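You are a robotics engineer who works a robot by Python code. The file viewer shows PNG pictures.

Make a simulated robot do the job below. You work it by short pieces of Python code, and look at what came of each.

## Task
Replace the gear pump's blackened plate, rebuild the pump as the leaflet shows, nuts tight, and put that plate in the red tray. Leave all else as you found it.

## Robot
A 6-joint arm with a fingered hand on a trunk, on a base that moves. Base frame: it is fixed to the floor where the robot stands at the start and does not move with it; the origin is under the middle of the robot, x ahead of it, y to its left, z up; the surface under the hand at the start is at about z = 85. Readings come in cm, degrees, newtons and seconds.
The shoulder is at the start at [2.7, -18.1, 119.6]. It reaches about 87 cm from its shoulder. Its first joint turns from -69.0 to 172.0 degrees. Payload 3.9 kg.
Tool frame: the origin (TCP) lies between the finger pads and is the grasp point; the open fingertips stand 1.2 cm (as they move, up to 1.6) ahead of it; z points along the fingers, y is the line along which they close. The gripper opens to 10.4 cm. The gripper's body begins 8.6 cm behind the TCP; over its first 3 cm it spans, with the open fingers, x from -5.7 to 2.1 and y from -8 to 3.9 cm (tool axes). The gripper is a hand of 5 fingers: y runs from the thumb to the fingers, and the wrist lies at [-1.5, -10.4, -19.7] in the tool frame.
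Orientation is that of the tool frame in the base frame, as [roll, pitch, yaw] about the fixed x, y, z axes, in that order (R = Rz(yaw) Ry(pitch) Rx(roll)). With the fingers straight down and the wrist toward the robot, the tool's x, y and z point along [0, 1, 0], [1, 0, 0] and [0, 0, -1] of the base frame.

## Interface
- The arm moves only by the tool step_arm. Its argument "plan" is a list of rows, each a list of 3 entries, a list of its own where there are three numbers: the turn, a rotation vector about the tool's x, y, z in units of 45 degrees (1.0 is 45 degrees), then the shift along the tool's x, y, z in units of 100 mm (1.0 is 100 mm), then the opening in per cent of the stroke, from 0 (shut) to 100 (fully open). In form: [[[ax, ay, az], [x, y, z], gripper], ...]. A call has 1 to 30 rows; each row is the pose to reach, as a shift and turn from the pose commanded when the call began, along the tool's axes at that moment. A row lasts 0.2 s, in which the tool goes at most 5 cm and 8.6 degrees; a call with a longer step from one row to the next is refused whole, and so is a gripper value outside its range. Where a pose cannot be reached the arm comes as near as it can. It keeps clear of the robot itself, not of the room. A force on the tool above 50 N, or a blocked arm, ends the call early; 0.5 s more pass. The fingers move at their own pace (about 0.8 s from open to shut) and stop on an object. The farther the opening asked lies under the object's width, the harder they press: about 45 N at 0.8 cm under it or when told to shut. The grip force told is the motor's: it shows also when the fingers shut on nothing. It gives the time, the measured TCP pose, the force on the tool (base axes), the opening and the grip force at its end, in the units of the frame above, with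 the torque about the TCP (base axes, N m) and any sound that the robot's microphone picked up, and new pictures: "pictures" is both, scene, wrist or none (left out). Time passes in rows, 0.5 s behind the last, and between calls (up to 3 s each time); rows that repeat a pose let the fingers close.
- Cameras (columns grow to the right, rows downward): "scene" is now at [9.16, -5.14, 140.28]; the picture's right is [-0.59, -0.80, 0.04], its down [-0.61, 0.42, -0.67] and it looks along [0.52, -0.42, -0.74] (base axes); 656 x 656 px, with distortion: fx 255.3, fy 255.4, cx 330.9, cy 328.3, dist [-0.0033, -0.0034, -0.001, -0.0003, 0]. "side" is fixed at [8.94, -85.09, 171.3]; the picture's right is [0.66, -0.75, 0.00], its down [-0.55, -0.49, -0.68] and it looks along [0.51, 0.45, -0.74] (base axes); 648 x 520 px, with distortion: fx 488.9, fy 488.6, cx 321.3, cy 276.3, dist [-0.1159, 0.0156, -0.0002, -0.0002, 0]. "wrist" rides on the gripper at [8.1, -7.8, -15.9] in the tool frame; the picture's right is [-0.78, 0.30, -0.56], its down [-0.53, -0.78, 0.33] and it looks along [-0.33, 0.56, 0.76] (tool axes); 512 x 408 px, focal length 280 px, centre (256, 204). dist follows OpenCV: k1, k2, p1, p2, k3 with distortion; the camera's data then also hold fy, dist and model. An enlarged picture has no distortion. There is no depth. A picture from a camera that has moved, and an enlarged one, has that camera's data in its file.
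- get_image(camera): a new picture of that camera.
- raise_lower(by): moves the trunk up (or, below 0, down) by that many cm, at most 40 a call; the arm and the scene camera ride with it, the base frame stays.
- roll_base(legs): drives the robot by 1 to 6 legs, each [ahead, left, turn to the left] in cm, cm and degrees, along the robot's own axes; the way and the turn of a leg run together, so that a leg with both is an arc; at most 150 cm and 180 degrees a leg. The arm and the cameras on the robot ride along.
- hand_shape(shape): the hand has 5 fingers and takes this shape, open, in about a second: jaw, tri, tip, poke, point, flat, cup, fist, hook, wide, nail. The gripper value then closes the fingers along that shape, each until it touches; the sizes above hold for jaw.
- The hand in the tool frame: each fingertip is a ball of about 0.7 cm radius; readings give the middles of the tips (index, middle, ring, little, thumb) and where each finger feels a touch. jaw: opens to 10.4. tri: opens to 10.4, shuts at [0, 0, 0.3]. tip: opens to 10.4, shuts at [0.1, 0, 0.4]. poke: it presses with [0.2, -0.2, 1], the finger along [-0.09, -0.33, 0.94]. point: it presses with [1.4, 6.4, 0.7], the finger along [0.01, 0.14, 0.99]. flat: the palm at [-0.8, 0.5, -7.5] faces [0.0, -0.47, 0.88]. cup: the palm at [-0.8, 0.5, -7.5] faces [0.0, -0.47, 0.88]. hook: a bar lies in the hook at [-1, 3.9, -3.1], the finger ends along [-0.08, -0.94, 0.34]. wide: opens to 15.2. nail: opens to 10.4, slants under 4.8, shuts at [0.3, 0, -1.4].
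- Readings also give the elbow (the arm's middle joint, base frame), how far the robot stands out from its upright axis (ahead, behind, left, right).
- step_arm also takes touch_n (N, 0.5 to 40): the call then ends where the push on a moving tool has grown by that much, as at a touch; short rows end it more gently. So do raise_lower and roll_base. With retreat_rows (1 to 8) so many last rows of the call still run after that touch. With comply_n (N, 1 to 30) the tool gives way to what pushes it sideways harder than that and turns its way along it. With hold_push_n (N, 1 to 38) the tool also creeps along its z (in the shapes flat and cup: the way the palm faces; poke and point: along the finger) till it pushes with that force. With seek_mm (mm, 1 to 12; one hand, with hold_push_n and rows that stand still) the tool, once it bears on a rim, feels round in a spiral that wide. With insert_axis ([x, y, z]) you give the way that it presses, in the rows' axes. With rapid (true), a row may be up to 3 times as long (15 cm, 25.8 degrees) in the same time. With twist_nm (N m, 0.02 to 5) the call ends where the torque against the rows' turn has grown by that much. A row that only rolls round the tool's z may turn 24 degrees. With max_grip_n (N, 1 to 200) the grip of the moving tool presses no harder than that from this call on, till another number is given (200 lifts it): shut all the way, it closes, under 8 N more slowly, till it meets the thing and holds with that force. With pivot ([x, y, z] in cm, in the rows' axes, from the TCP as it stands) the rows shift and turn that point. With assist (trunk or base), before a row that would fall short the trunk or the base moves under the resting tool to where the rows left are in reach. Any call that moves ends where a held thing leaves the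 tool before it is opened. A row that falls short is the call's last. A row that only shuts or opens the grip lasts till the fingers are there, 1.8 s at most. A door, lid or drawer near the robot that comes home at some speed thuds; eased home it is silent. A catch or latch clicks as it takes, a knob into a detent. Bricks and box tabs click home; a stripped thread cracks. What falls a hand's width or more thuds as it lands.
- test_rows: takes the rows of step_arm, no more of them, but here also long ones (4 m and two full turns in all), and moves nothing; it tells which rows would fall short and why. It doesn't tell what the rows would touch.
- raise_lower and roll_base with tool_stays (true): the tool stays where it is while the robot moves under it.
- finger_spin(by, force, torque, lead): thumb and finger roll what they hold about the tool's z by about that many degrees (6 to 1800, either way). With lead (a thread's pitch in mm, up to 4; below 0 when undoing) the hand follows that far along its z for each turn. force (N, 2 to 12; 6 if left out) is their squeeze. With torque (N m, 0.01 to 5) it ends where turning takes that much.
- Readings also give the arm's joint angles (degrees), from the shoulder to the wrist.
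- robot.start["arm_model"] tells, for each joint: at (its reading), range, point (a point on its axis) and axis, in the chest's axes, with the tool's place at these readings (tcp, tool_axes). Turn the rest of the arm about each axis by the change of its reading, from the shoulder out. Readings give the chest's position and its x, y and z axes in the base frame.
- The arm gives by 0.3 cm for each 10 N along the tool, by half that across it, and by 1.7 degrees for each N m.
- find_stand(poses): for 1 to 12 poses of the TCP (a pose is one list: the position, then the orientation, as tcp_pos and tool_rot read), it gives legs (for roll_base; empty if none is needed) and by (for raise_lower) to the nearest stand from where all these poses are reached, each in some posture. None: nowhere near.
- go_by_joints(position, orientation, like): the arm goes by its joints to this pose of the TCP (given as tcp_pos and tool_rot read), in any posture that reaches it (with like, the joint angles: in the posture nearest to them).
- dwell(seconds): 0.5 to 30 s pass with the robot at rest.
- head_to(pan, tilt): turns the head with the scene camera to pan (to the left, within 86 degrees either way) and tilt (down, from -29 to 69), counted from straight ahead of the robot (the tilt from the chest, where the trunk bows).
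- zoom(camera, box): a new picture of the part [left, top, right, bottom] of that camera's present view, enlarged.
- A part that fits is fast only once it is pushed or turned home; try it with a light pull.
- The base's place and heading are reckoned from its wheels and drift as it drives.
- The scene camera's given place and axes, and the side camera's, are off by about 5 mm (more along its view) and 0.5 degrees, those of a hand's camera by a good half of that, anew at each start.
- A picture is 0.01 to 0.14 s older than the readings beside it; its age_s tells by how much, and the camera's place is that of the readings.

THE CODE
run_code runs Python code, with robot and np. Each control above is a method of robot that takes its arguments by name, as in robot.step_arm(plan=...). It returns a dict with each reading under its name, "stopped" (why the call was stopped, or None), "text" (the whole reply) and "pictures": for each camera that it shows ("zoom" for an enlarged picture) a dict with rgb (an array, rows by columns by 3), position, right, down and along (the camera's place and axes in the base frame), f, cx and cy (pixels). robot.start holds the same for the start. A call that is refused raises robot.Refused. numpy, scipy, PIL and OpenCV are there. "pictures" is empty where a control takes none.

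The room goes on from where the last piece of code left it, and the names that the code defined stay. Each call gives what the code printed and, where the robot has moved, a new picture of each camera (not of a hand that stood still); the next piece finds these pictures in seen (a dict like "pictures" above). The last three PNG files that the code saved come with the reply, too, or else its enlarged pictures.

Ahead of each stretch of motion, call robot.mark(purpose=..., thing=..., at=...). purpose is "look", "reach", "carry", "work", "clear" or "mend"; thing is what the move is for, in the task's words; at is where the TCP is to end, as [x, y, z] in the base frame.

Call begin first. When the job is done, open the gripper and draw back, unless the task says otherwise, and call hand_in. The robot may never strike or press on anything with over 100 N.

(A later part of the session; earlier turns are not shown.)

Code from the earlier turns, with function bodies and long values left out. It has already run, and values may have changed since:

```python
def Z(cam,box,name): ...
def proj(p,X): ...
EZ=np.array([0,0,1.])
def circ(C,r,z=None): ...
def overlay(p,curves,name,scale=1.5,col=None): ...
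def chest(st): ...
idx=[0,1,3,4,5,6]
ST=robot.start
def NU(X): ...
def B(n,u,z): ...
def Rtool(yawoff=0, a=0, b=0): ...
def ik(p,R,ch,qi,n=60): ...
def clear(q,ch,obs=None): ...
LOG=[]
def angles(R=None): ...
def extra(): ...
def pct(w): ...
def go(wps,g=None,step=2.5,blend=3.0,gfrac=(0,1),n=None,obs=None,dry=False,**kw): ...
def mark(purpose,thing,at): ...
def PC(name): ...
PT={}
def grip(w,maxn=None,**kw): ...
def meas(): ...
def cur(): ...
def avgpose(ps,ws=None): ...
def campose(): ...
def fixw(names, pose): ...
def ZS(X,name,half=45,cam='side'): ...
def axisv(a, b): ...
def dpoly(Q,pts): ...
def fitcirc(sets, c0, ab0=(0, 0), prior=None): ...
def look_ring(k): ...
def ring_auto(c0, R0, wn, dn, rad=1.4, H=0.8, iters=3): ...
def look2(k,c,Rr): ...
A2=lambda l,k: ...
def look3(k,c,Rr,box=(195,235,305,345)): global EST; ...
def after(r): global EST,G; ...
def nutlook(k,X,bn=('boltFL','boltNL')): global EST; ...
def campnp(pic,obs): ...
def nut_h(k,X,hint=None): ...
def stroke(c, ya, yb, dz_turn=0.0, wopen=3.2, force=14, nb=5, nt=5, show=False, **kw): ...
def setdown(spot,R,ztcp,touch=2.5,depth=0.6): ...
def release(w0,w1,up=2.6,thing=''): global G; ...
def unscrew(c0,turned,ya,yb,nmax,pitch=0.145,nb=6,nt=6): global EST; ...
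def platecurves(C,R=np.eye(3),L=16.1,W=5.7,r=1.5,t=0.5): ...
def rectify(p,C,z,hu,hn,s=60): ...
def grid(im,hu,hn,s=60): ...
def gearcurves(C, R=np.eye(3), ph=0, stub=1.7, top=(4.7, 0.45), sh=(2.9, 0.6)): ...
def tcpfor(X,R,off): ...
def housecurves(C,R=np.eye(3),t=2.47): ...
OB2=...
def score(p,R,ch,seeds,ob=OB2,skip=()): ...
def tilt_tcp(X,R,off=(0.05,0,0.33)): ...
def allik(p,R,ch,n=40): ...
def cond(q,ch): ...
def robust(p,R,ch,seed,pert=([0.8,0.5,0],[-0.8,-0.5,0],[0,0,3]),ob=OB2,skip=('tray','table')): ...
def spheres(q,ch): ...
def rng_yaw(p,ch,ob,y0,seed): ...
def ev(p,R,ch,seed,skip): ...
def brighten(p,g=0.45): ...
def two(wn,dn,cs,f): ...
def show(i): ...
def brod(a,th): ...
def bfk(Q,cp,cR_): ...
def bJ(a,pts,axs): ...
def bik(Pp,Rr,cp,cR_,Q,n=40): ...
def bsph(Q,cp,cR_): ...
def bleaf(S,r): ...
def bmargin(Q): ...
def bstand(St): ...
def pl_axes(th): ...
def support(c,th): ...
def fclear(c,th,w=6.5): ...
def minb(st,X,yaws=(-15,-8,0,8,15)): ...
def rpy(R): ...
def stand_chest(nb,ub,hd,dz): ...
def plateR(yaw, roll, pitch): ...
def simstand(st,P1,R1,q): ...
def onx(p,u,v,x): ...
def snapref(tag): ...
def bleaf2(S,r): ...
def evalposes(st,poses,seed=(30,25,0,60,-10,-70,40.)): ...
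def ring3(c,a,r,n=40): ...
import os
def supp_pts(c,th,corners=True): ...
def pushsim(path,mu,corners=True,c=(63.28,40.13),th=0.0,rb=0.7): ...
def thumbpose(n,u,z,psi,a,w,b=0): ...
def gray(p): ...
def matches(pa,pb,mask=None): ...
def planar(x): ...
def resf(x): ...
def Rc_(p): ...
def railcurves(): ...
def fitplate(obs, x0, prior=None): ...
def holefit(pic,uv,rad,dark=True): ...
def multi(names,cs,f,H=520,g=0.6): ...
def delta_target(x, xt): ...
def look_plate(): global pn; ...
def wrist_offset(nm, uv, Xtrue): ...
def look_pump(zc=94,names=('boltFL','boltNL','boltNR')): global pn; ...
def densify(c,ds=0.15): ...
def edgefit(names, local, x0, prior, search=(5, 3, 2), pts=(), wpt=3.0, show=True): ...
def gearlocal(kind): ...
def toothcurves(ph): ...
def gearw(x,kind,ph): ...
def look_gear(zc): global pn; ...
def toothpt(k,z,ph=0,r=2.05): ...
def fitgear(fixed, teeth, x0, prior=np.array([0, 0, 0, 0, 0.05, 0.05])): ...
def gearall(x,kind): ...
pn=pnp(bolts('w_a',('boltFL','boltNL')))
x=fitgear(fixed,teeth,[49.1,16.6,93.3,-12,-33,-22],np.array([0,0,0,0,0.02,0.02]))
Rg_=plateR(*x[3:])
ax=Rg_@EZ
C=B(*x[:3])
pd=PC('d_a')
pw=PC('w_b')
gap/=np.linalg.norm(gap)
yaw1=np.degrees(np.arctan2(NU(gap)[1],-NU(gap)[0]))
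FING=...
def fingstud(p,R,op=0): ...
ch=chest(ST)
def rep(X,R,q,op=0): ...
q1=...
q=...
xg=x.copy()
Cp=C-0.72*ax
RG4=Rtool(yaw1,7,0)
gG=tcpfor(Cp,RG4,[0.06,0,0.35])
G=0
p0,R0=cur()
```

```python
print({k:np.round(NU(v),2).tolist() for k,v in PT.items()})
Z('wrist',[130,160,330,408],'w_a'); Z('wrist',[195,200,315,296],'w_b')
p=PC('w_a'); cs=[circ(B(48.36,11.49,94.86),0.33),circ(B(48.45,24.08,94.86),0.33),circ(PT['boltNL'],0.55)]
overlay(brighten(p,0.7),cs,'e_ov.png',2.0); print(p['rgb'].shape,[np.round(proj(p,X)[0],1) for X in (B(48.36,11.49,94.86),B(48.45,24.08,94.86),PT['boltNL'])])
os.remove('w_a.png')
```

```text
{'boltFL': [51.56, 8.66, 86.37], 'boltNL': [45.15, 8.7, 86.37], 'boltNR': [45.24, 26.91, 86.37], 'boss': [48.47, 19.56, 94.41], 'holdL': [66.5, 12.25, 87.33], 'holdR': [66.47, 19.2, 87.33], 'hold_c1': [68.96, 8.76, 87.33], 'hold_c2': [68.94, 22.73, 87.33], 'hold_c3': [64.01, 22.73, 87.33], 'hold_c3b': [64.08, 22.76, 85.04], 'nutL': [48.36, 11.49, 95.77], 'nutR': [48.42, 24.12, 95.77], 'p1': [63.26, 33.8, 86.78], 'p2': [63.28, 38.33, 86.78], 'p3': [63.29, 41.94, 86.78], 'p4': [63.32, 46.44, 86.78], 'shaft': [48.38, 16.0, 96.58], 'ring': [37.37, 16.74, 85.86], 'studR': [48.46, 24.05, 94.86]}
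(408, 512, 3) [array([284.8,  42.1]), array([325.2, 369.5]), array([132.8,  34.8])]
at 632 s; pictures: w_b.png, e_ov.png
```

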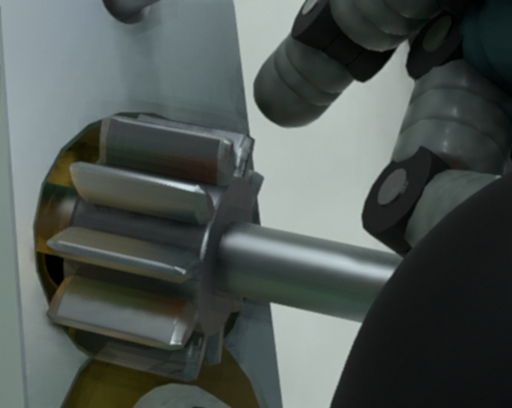

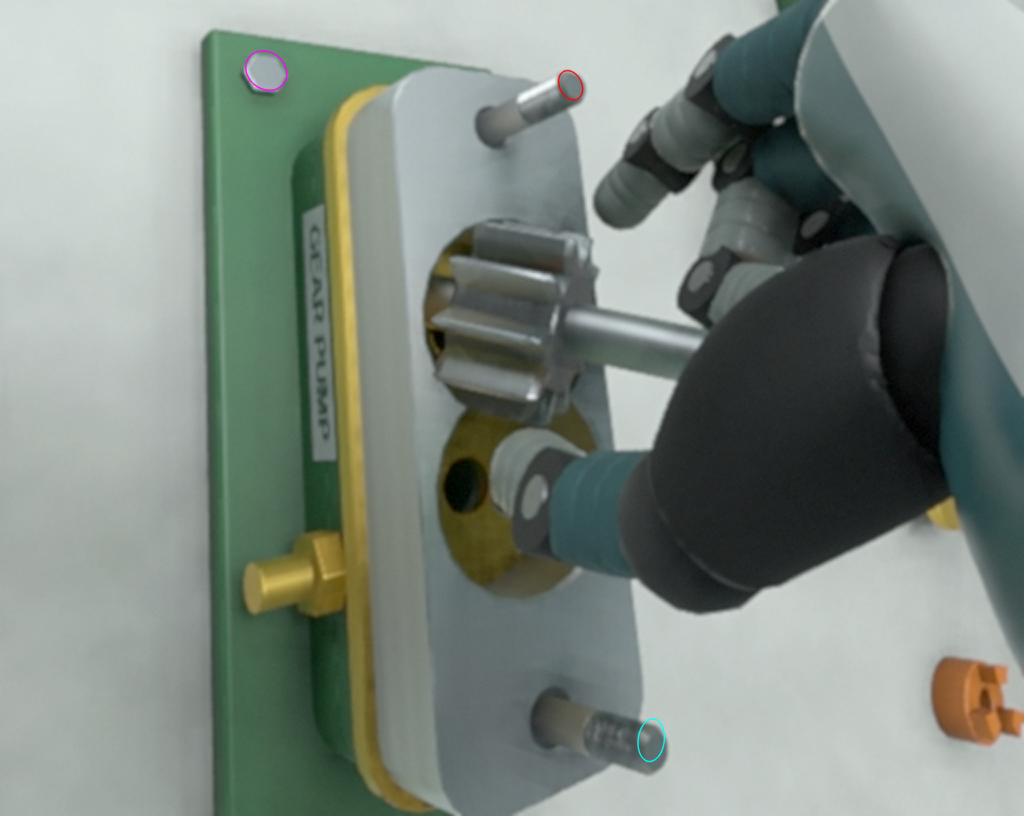

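```python
import inspect
print(NU(cur()[0]), angles(cur()[1]), G)
print(ST.keys())
```

```text
[48.57 16.34 94.49] [57.91  6.97 -0.03] 46.15384615384615
dict_keys(['stopped', 'text', 't', 'tcp_pos', 'tool_rot', 'ft_force', 'torque', 'grip_width', 'grip_force', 'shape', 'fingertips', 'joint angles', 'elbow', "joints allow a turn about the tool's z of", 'trunk travel left (down, up)', 'robot x, y, heading', 'stands out', 'chest position', 'chest axes', 'head pan, tilt', 'pictures'])
at 632 s; pictures: none, as the robot has not moved
```

```python
Z('wrist',[130,160,330,408],'w1'); ZS(B(49,16.5,93.5),'d1',30); ZS(B(49,16.5,93.5),'s1',35,'scene')
print(xg)
```

```text
[ 48.97  16.52  93.39 -10.2  -38.2  -12.8 ]
at 632 s; pictures: w1.png, d1.png, s1.png
```

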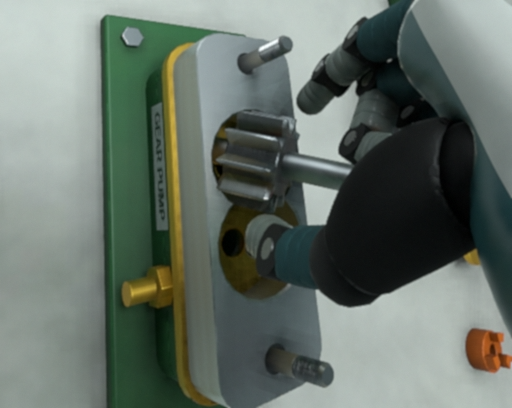

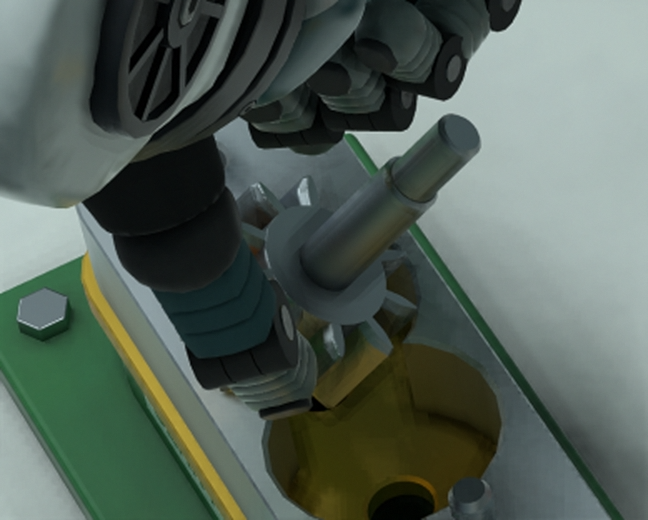

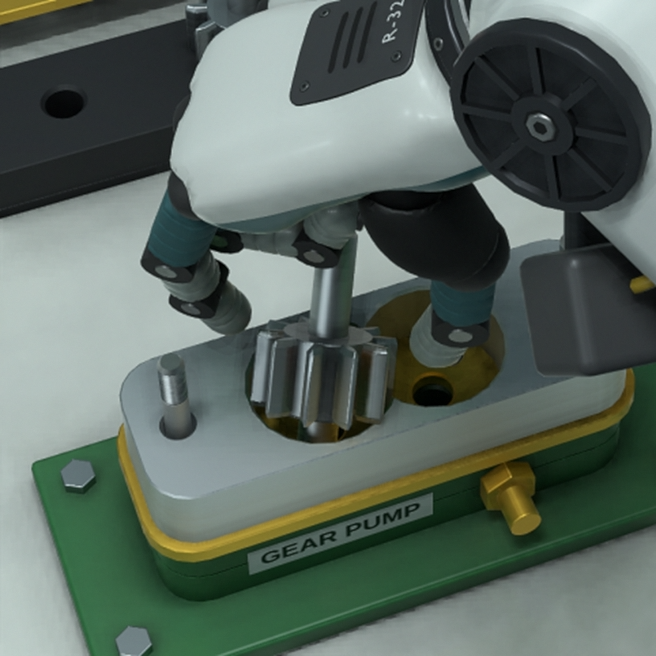

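```python
mark('mend','drive gear',gG)
go([(gG,RG4)],n=6,touch_n=3); extra()
Z('wrist',[130,160,330,408],'w1'); ZS(B(49,16.5,93.5),'d1',30); ZS(B(49,16.5,93.5),'s1',35,'scene')
```

```text
check: margin 22.0 max dq 0.8 {'leaf': (8.7, 'wrist'), 'pump': (1.1, 'palm'), 'table': (11.9, 'palm'), 'col': (8.8, 'upper')} q end [  3.  30.   0. 121.  45. -83. -26.]
t 633.2 stop: None | F(NUz) [-0.57  0.98 -0.1 ] T [-0.02  0.01  0.02] w 4.73 gf 0.1 q [3.2, 30.5, 0.0, 121.4, 45.4, -83.2, -25.9]
   meas avg [48.55 16.31 93.3 ] [57.95  6.89 -0.13] EST [48.58 16.3  93.22] [57.9   6.97 -0.03]
shape: tip | fingertips: [[0.03, 3.09, 0.42], [-0.95, -0.42, -4.84], [-2.45, -0.7, -5.52], [-3.6, -0.83, -6.19], [0.0, -3.24, 0.29]] | joints allow a turn about the tool's z of: [60.0, -50.0]
at 633 s; pictures: scene, wrist, side, w1.png, d1.png, s1.png
```

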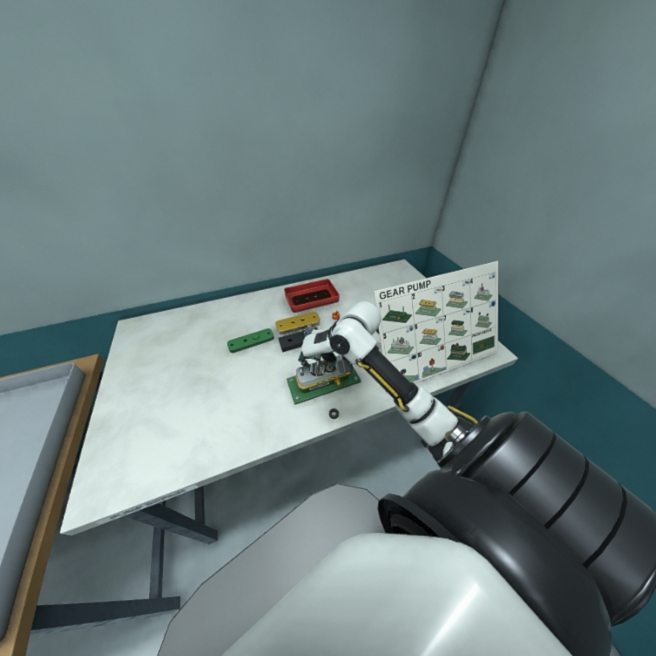

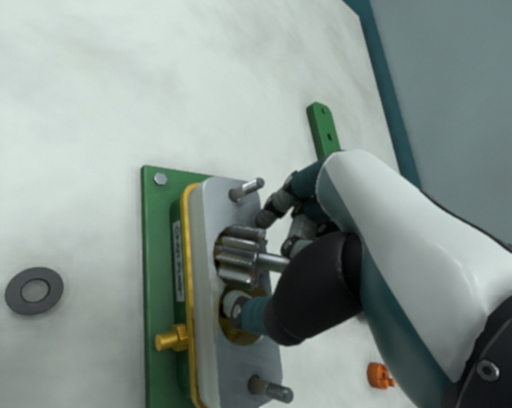

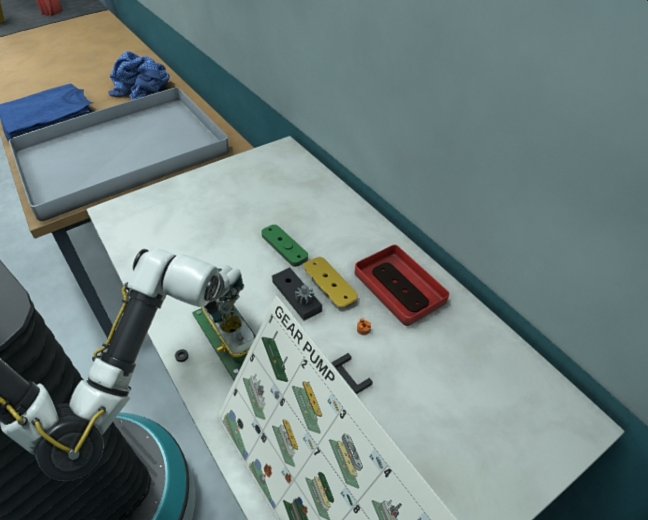

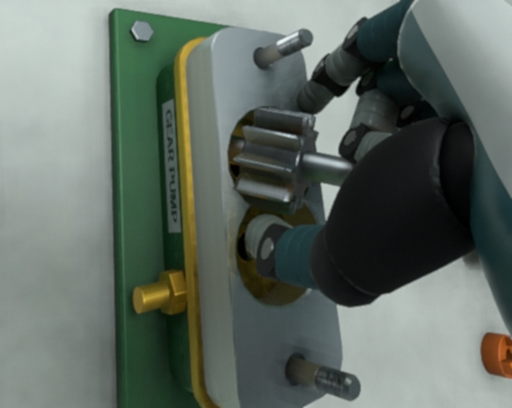

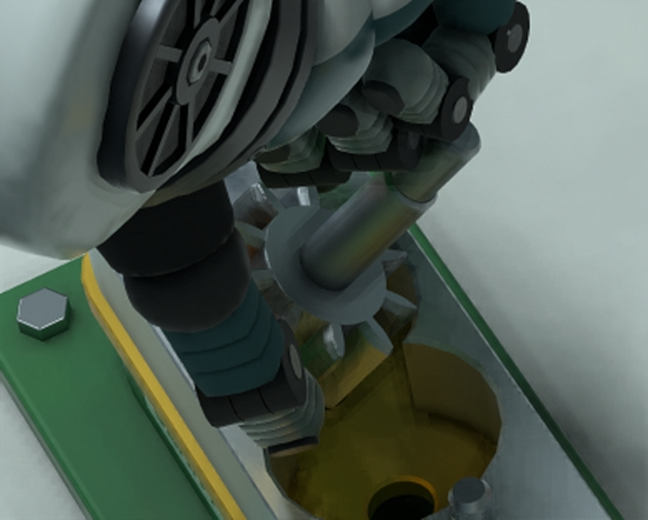

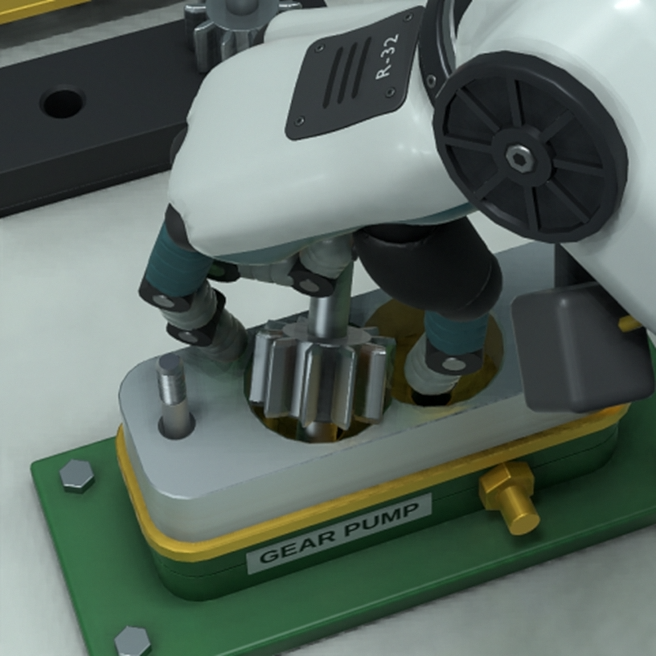

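```python
grip(0,7); extra()
Z('wrist',[130,160,330,408],'w1'); ZS(B(49,16.5,93.5),'d1',30); ZS(B(49,16.5,93.5),'s1',35,'scene')
```

```text
t 634.6 stop: None | F(NUz) [0.22 0.46 0.  ] T [-0.02  0.01  0.  ] w 3.58 gf 3.5 q [3.3, 30.4, 0.0, 121.4, 45.3, -83.2, -25.9]
   meas avg [48.59 16.29 93.28] [57.94  6.88 -0.11] EST [48.58 16.3  93.22] [57.9   6.97 -0.03]
mean force: [0.07, -0.22, 0.05] | shape: tip | fingertips: [[0.02, 2.52, 0.38], [-0.78, -0.42, -5.18], [-2.5, -0.72, -6.03], [-3.61, -0.72, -6.5], [-0.02, -2.32, 0.27]] | touch: [[0.11, 2.1, -0.02], -, -, -, [0.18, -1.98, -0.07]] | joints allow a turn about the tool's z of: [60.0, -50.0]
at 635 s; pictures: scene, wrist, side, w1.png, d1.png, s1.png
```

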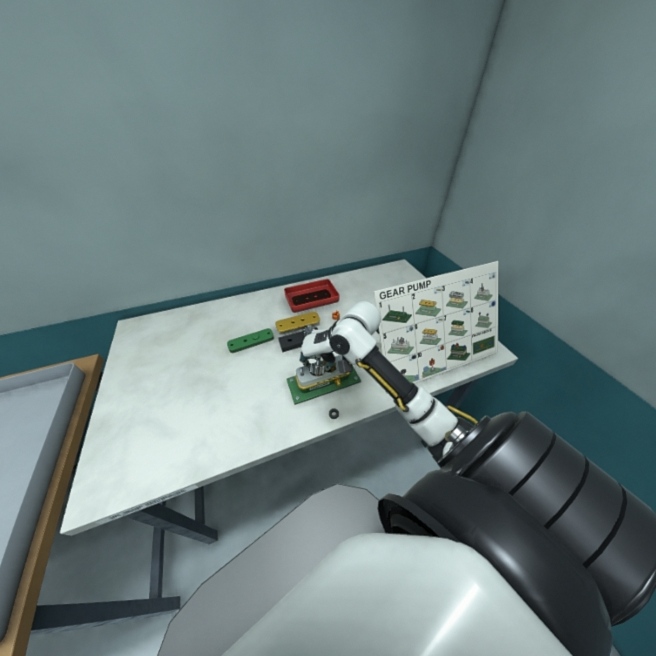

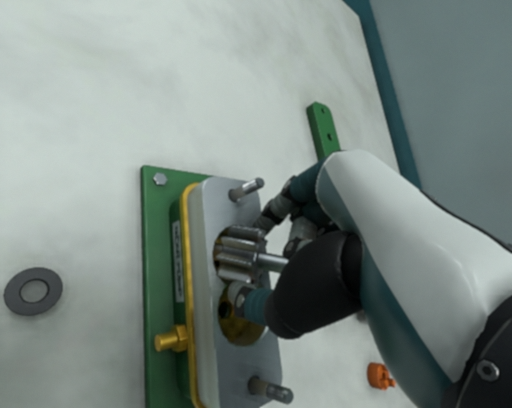

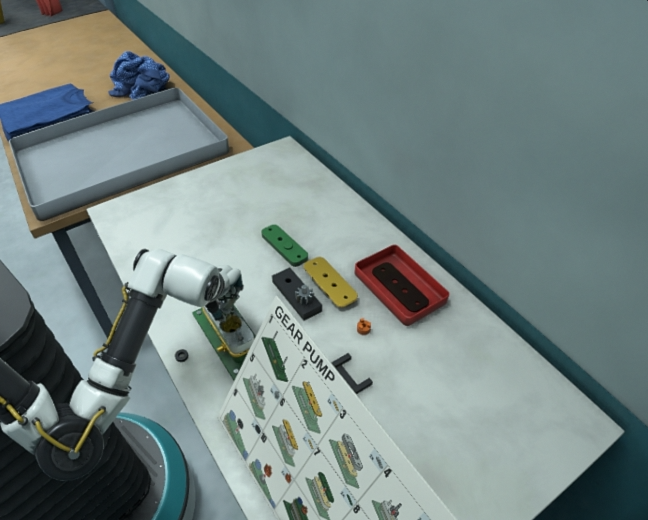

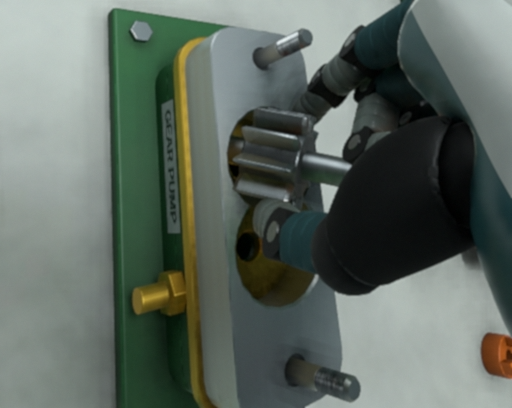

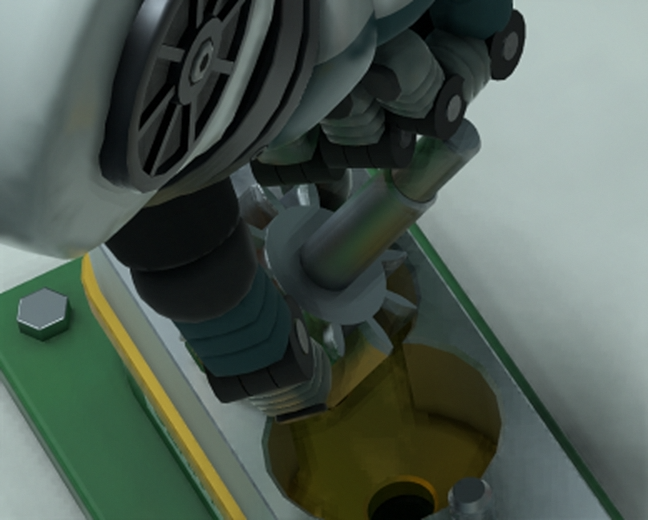

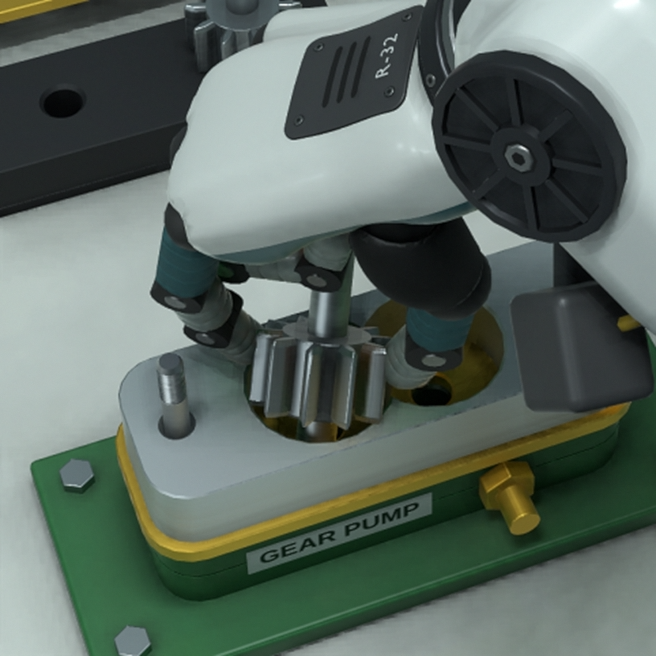

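```python
grip(0,16); extra()
Z('wrist',[130,160,330,408],'w1'); ZS(B(49,16.5,93.5),'d1',30); ZS(B(49,16.5,93.5),'s1',35,'scene')
```

```text
t 635.3 stop: None | F(NUz) [0.91 1.1  0.4 ] T [ 0.    0.   -0.02] w 3.19 gf 6.8 q [3.3, 30.4, 0.0, 121.4, 45.3, -83.2, -25.9]
   meas avg [48.57 16.3  93.28] [57.94  6.88 -0.13] EST [48.58 16.3  93.22] [57.9   6.97 -0.03]
mean force: [0.47, -0.48, -0.09] | shape: tip | fingertips: [[0.06, 2.17, 0.38], [-0.84, -0.28, -5.77], [-2.47, -0.43, -6.5], [-3.7, -0.5, -6.94], [0.03, -2.09, 0.17]] | touch: [[0.02, 1.97, 0.09], -, -, -, [0.03, -1.92, -0.02]] | joints allow a turn about the tool's z of: [60.0, -50.0]
at 635 s; pictures: scene, wrist, side, w1.png, d1.png, s1.png
```

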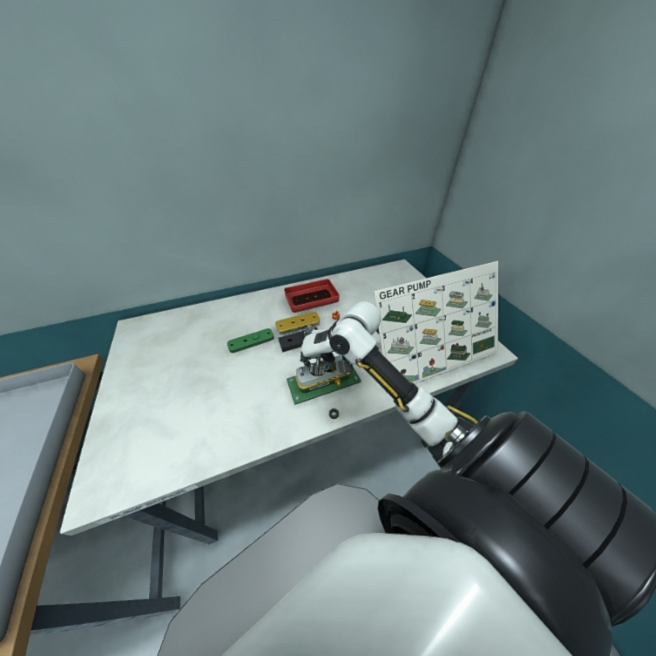

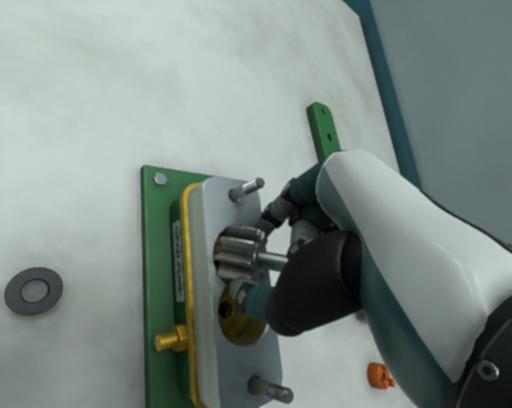

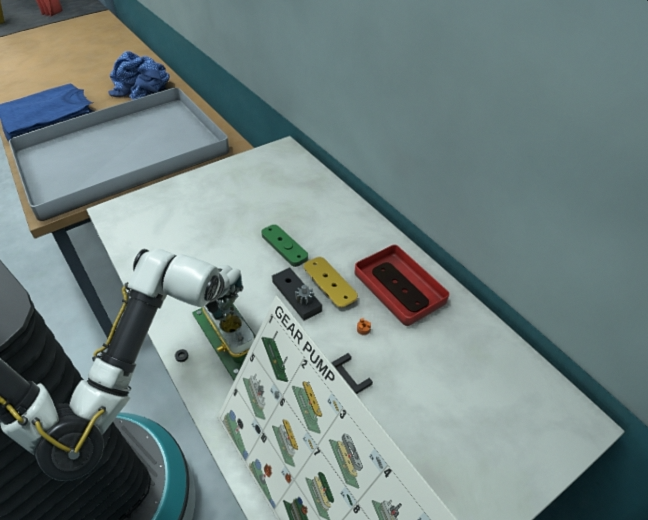

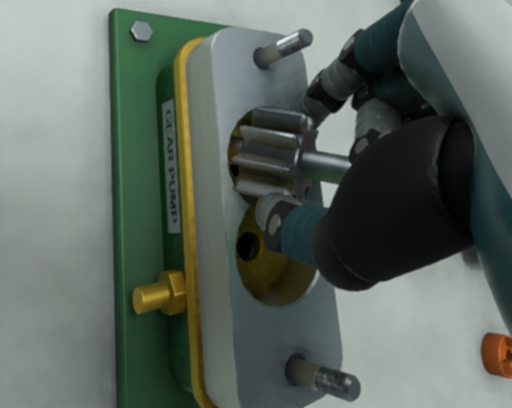

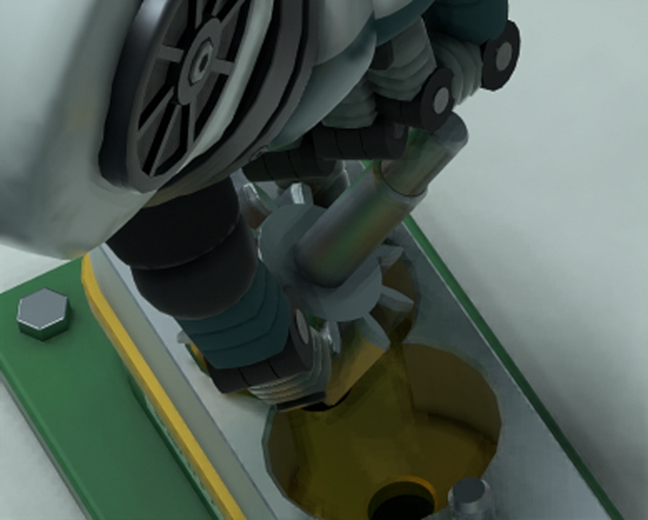

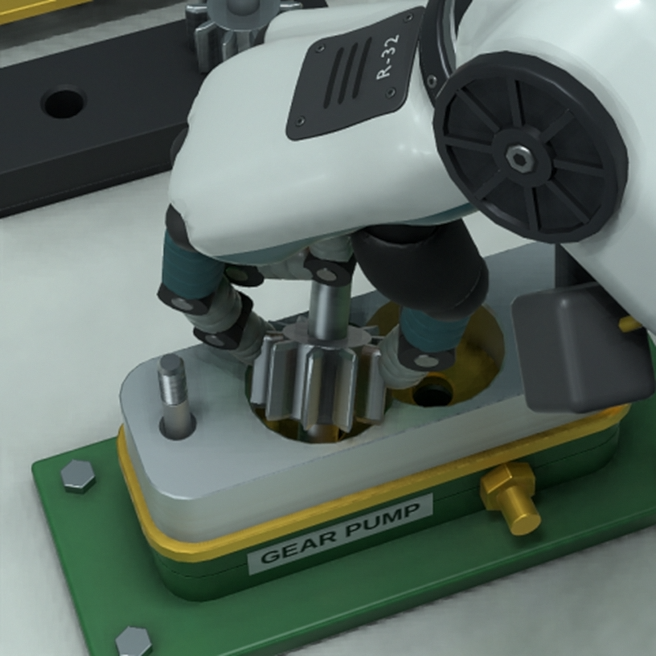

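```python
for l in LOG:
    if l.get('shape')=='tip' and 2.7<l['grip_width']<3.8 and l['grip_force']>3 and 'touch' in l['text']:
        t=[x for x in l['text'].split('\n') if x.startswith(('fingertips','touch'))]
        print(l['t'],l['grip_width'],l['grip_force'],NU(l['tcp_pos']),l['fingertips'][0],l['fingertips'][4],t[-1])
```

```text
467.6 3.01 12.3 [48.33 19.66 91.61] [0.1, 2.16, 0.42] [0.03, -2.2, 0.27] touch: [[0.13, 1.79, 0.36], -, -, -, [-0.02, -1.77, 0.33]]
469.0 3.01 11.5 [48.31 19.56 92.63] [0.1, 2.16, 0.42] [0.03, -2.2, 0.27] touch: [[0.1, 1.8, 0.42], -, -, -, [-0.02, -1.76, 0.3]]
473.9 2.98 11.9 [66.2  19.14 91.52] [0.1, 2.16, 0.42] [0.07, -2.21, 0.29] touch: [[0.02, 1.79, 0.42], -, -, -, [0.13, -1.76, 0.24]]
476.3 2.88 11.6 [66.4  19.37 89.54] [0.1, 2.16, 0.42] [0.07, -2.21, 0.29] touch: [[0.13, 1.74, 0.42], -, -, -, [0.09, -1.79, 0.34]]
634.6 3.58 3.5 [48.64 16.27 93.34] [0.02, 2.52, 0.38] [-0.02, -2.32, 0.27] touch: [[0.11, 2.1, -0.02], -, -, -, [0.18, -1.98, -0.07]]
635.3 3.19 6.8 [48.63 16.28 93.34] [0.06, 2.17, 0.38] [0.03, -2.09, 0.17] touch: [[0.02, 1.97, 0.09], -, -, -, [0.03, -1.92, -0.02]]
at 635 s; pictures: none, as the robot has not moved
```

```python
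Z('wrist',[180,200,300,296],'w1'); ZS(B(49.5,16.8,94),'d1',24); ZS(B(49,16.5,93.5),'s1',20,'scene')
fixw(['w1'],cur())
multi(['w1','d1','s1'],gearall(xg,'drive'),'o.png',H=520)
```

```text
at 635 s; pictures: o.png
```

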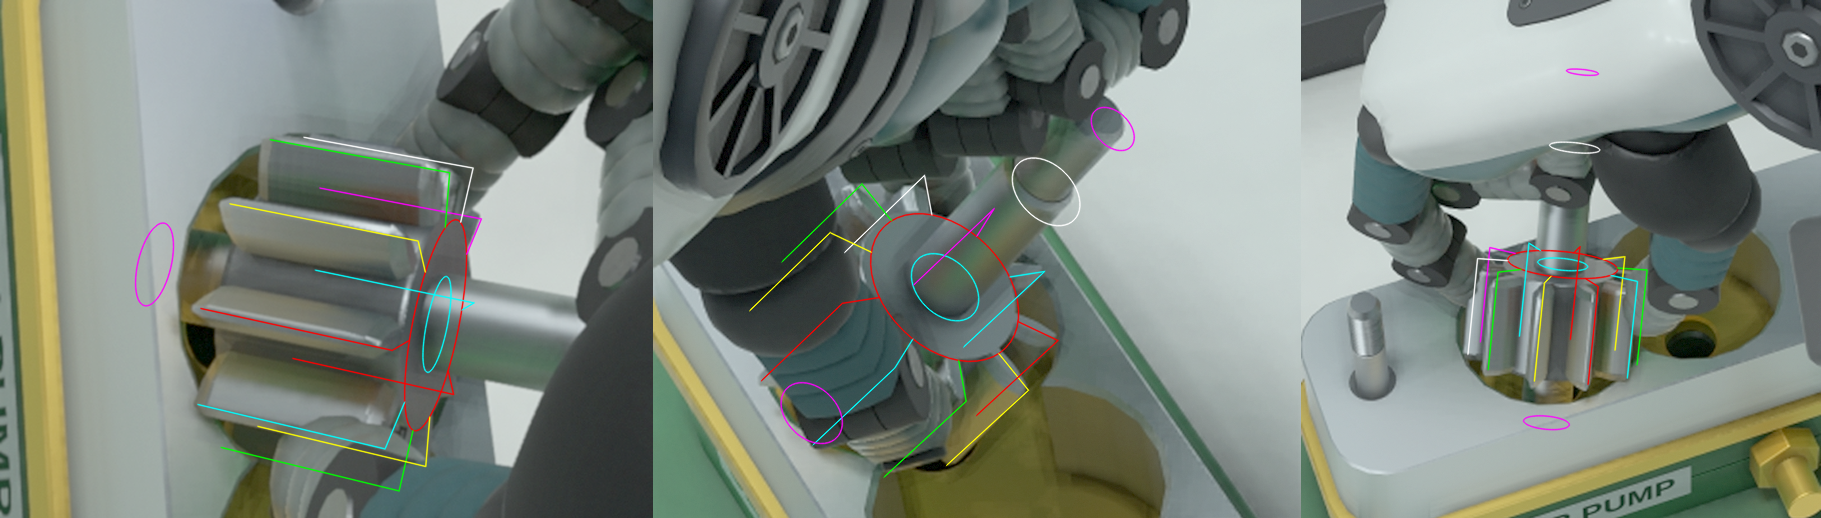

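```python
axB=B(*ax) if abs(ax[0]-0.55)<0.03 and abs(ax[1]-0.32)<0.03 else ax
print(ax,axB,NU(axB))
d=axB*0.55+EZ*0.6; d/=np.linalg.norm(d); print(NU(d))
p0,R0=cur(); tgt=p0+d*3.3
mark('mend','drive gear',tgt)
go([(tgt,R0)],n=9,touch_n=7); extra()
Z('wrist',[130,160,330,408],'w1'); ZS(B(50,17,96),'d1',30); ZS(B(49.5,16.8,95.5),'s1',35,'scene')
```

```text
[ 0.45 -0.46  0.77] [ 0.45 -0.46  0.77] [0.55 0.32 0.77]
[0.28 0.17 0.95]
check: margin 22.1 max dq 0.6 {'leaf': (8.6, 'wrist'), 'pump': (1.3, 'palm'), 'table': (12.1, 'palm'), 'col': (8.8, 'upper')} q end [  7.  34.   0. 122.  49. -85. -23.]
t 637.7 stop: None | F(NUz) [-0.46 -0.19 -3.  ] T [ 0.   -0.02 -0.01] w 2.96 gf 15.8 q [6.5, 34.2, 0.0, 122.4, 49.1, -85.4, -22.7]
   meas avg [49.47 16.76 96.3 ] [58.03  6.85 -0.19] EST [49.51 16.85 96.34] [57.9   6.97 -0.03]
shape: tip | fingertips: [[0.0, 2.15, 0.26], [-0.81, -0.16, -5.95], [-2.52, -0.4, -6.59], [-3.7, -0.5, -6.94], [0.03, -2.09, 0.17]] | touch: [[0.06, 1.98, 0.09], -, -, -, [0.06, -1.91, -0.08]] | joints allow a turn about the tool's z of: [70.0, -50.0]
at 638 s; pictures: scene, wrist, side, w1.png, d1.png, s1.png
```

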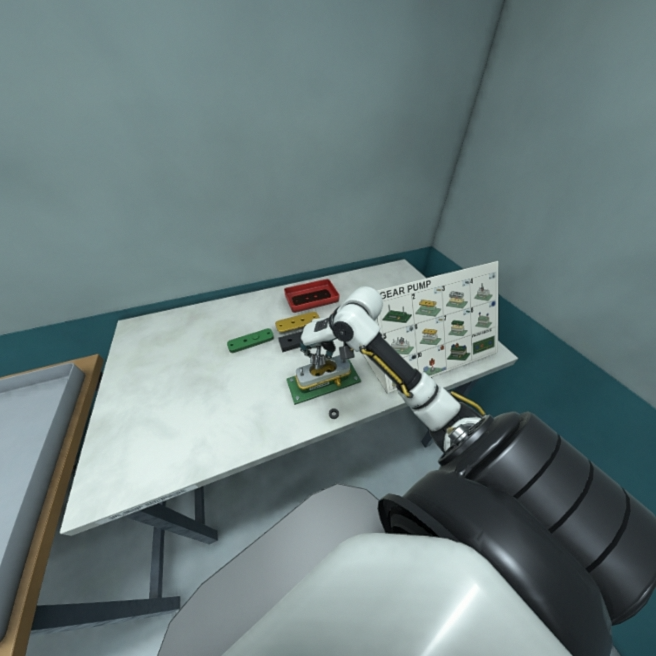

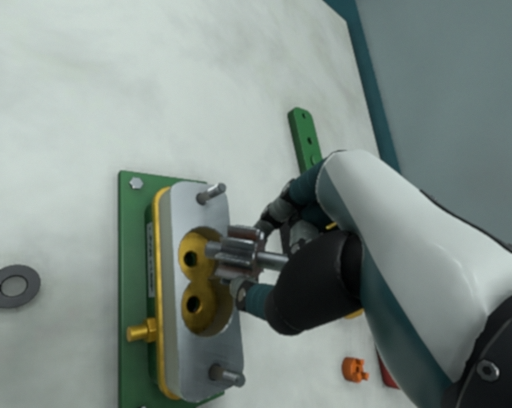

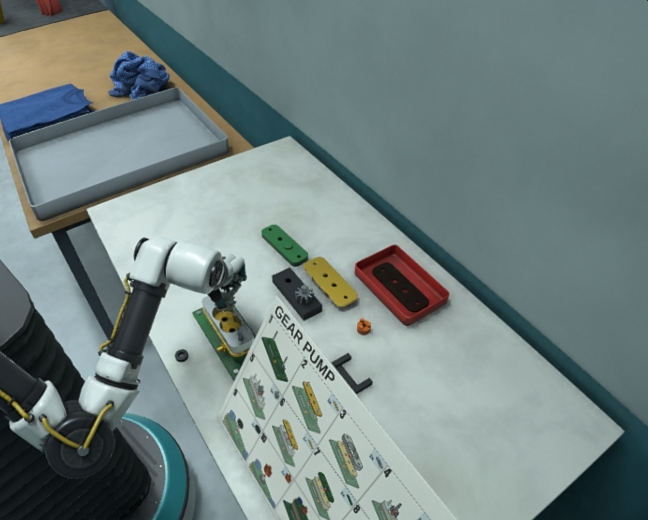

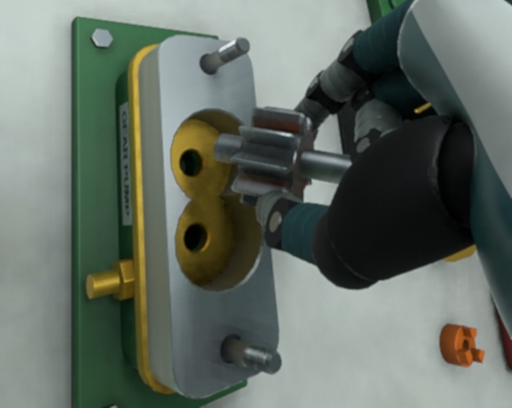

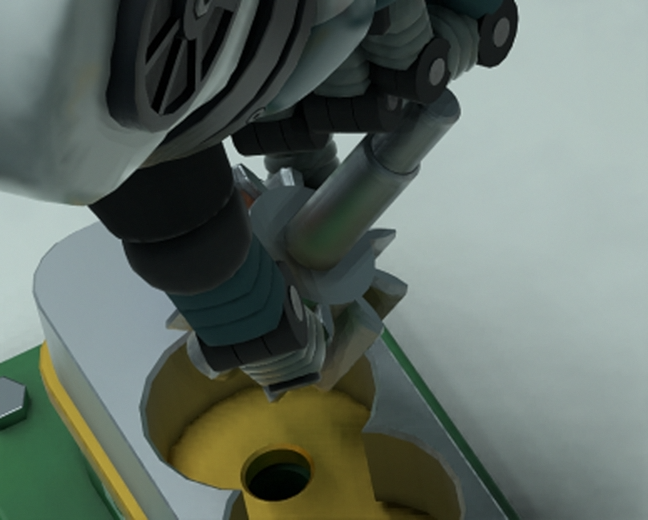

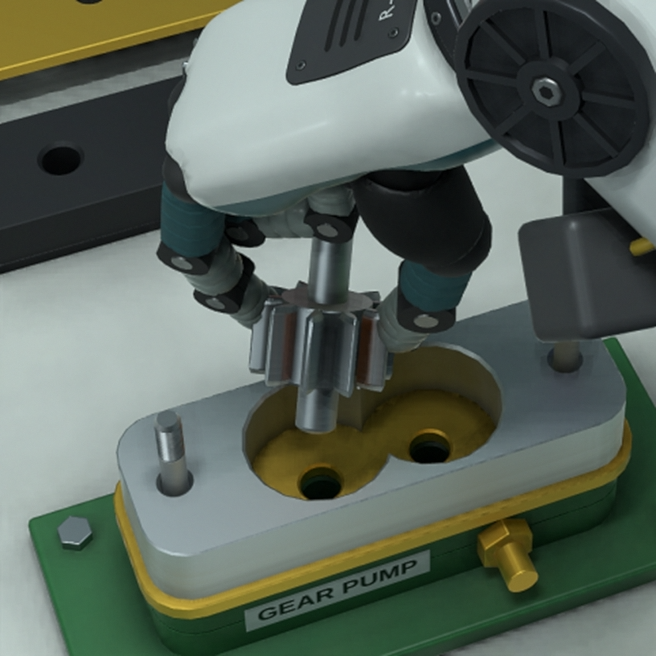

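```python
Z('wrist',[180,200,300,296],'w1'); ZS(B(49.6,16.9,96.5),'d1',26); ZS(B(49.5,16.8,95.5),'s1',18,'scene')
m=avgpose([meas(),campose()]); print(NU(m[0]),angles(m[1]))
fixw(['w1'],m)
x1=xg.copy(); x1[:3]+=NU(m[0])-np.array([48.57,16.3,93.28])
x1=edgefit(['w1','d1','s1'],gearlocal('drive')[:1]+toothcurves(0)+[circ([0,0,-3.9],0.55)],x1,np.array([1,1,1,.1,.1,.1])*0.5,search=(8,5,3))
multi(['w1','d1','s1'],gearall(x1,'drive'),'o.png',H=520)
multi(['w1','d1','s1'],[],'o2.png',H=520)
```

```text
[49.47 16.76 96.3 ] [58.03  6.85 -0.19]
edgefit [ 49.82  16.91  96.42 -13.23 -35.01  -9.72] inliers 272 of 459
at 638 s; pictures: o.png, o2.png
```

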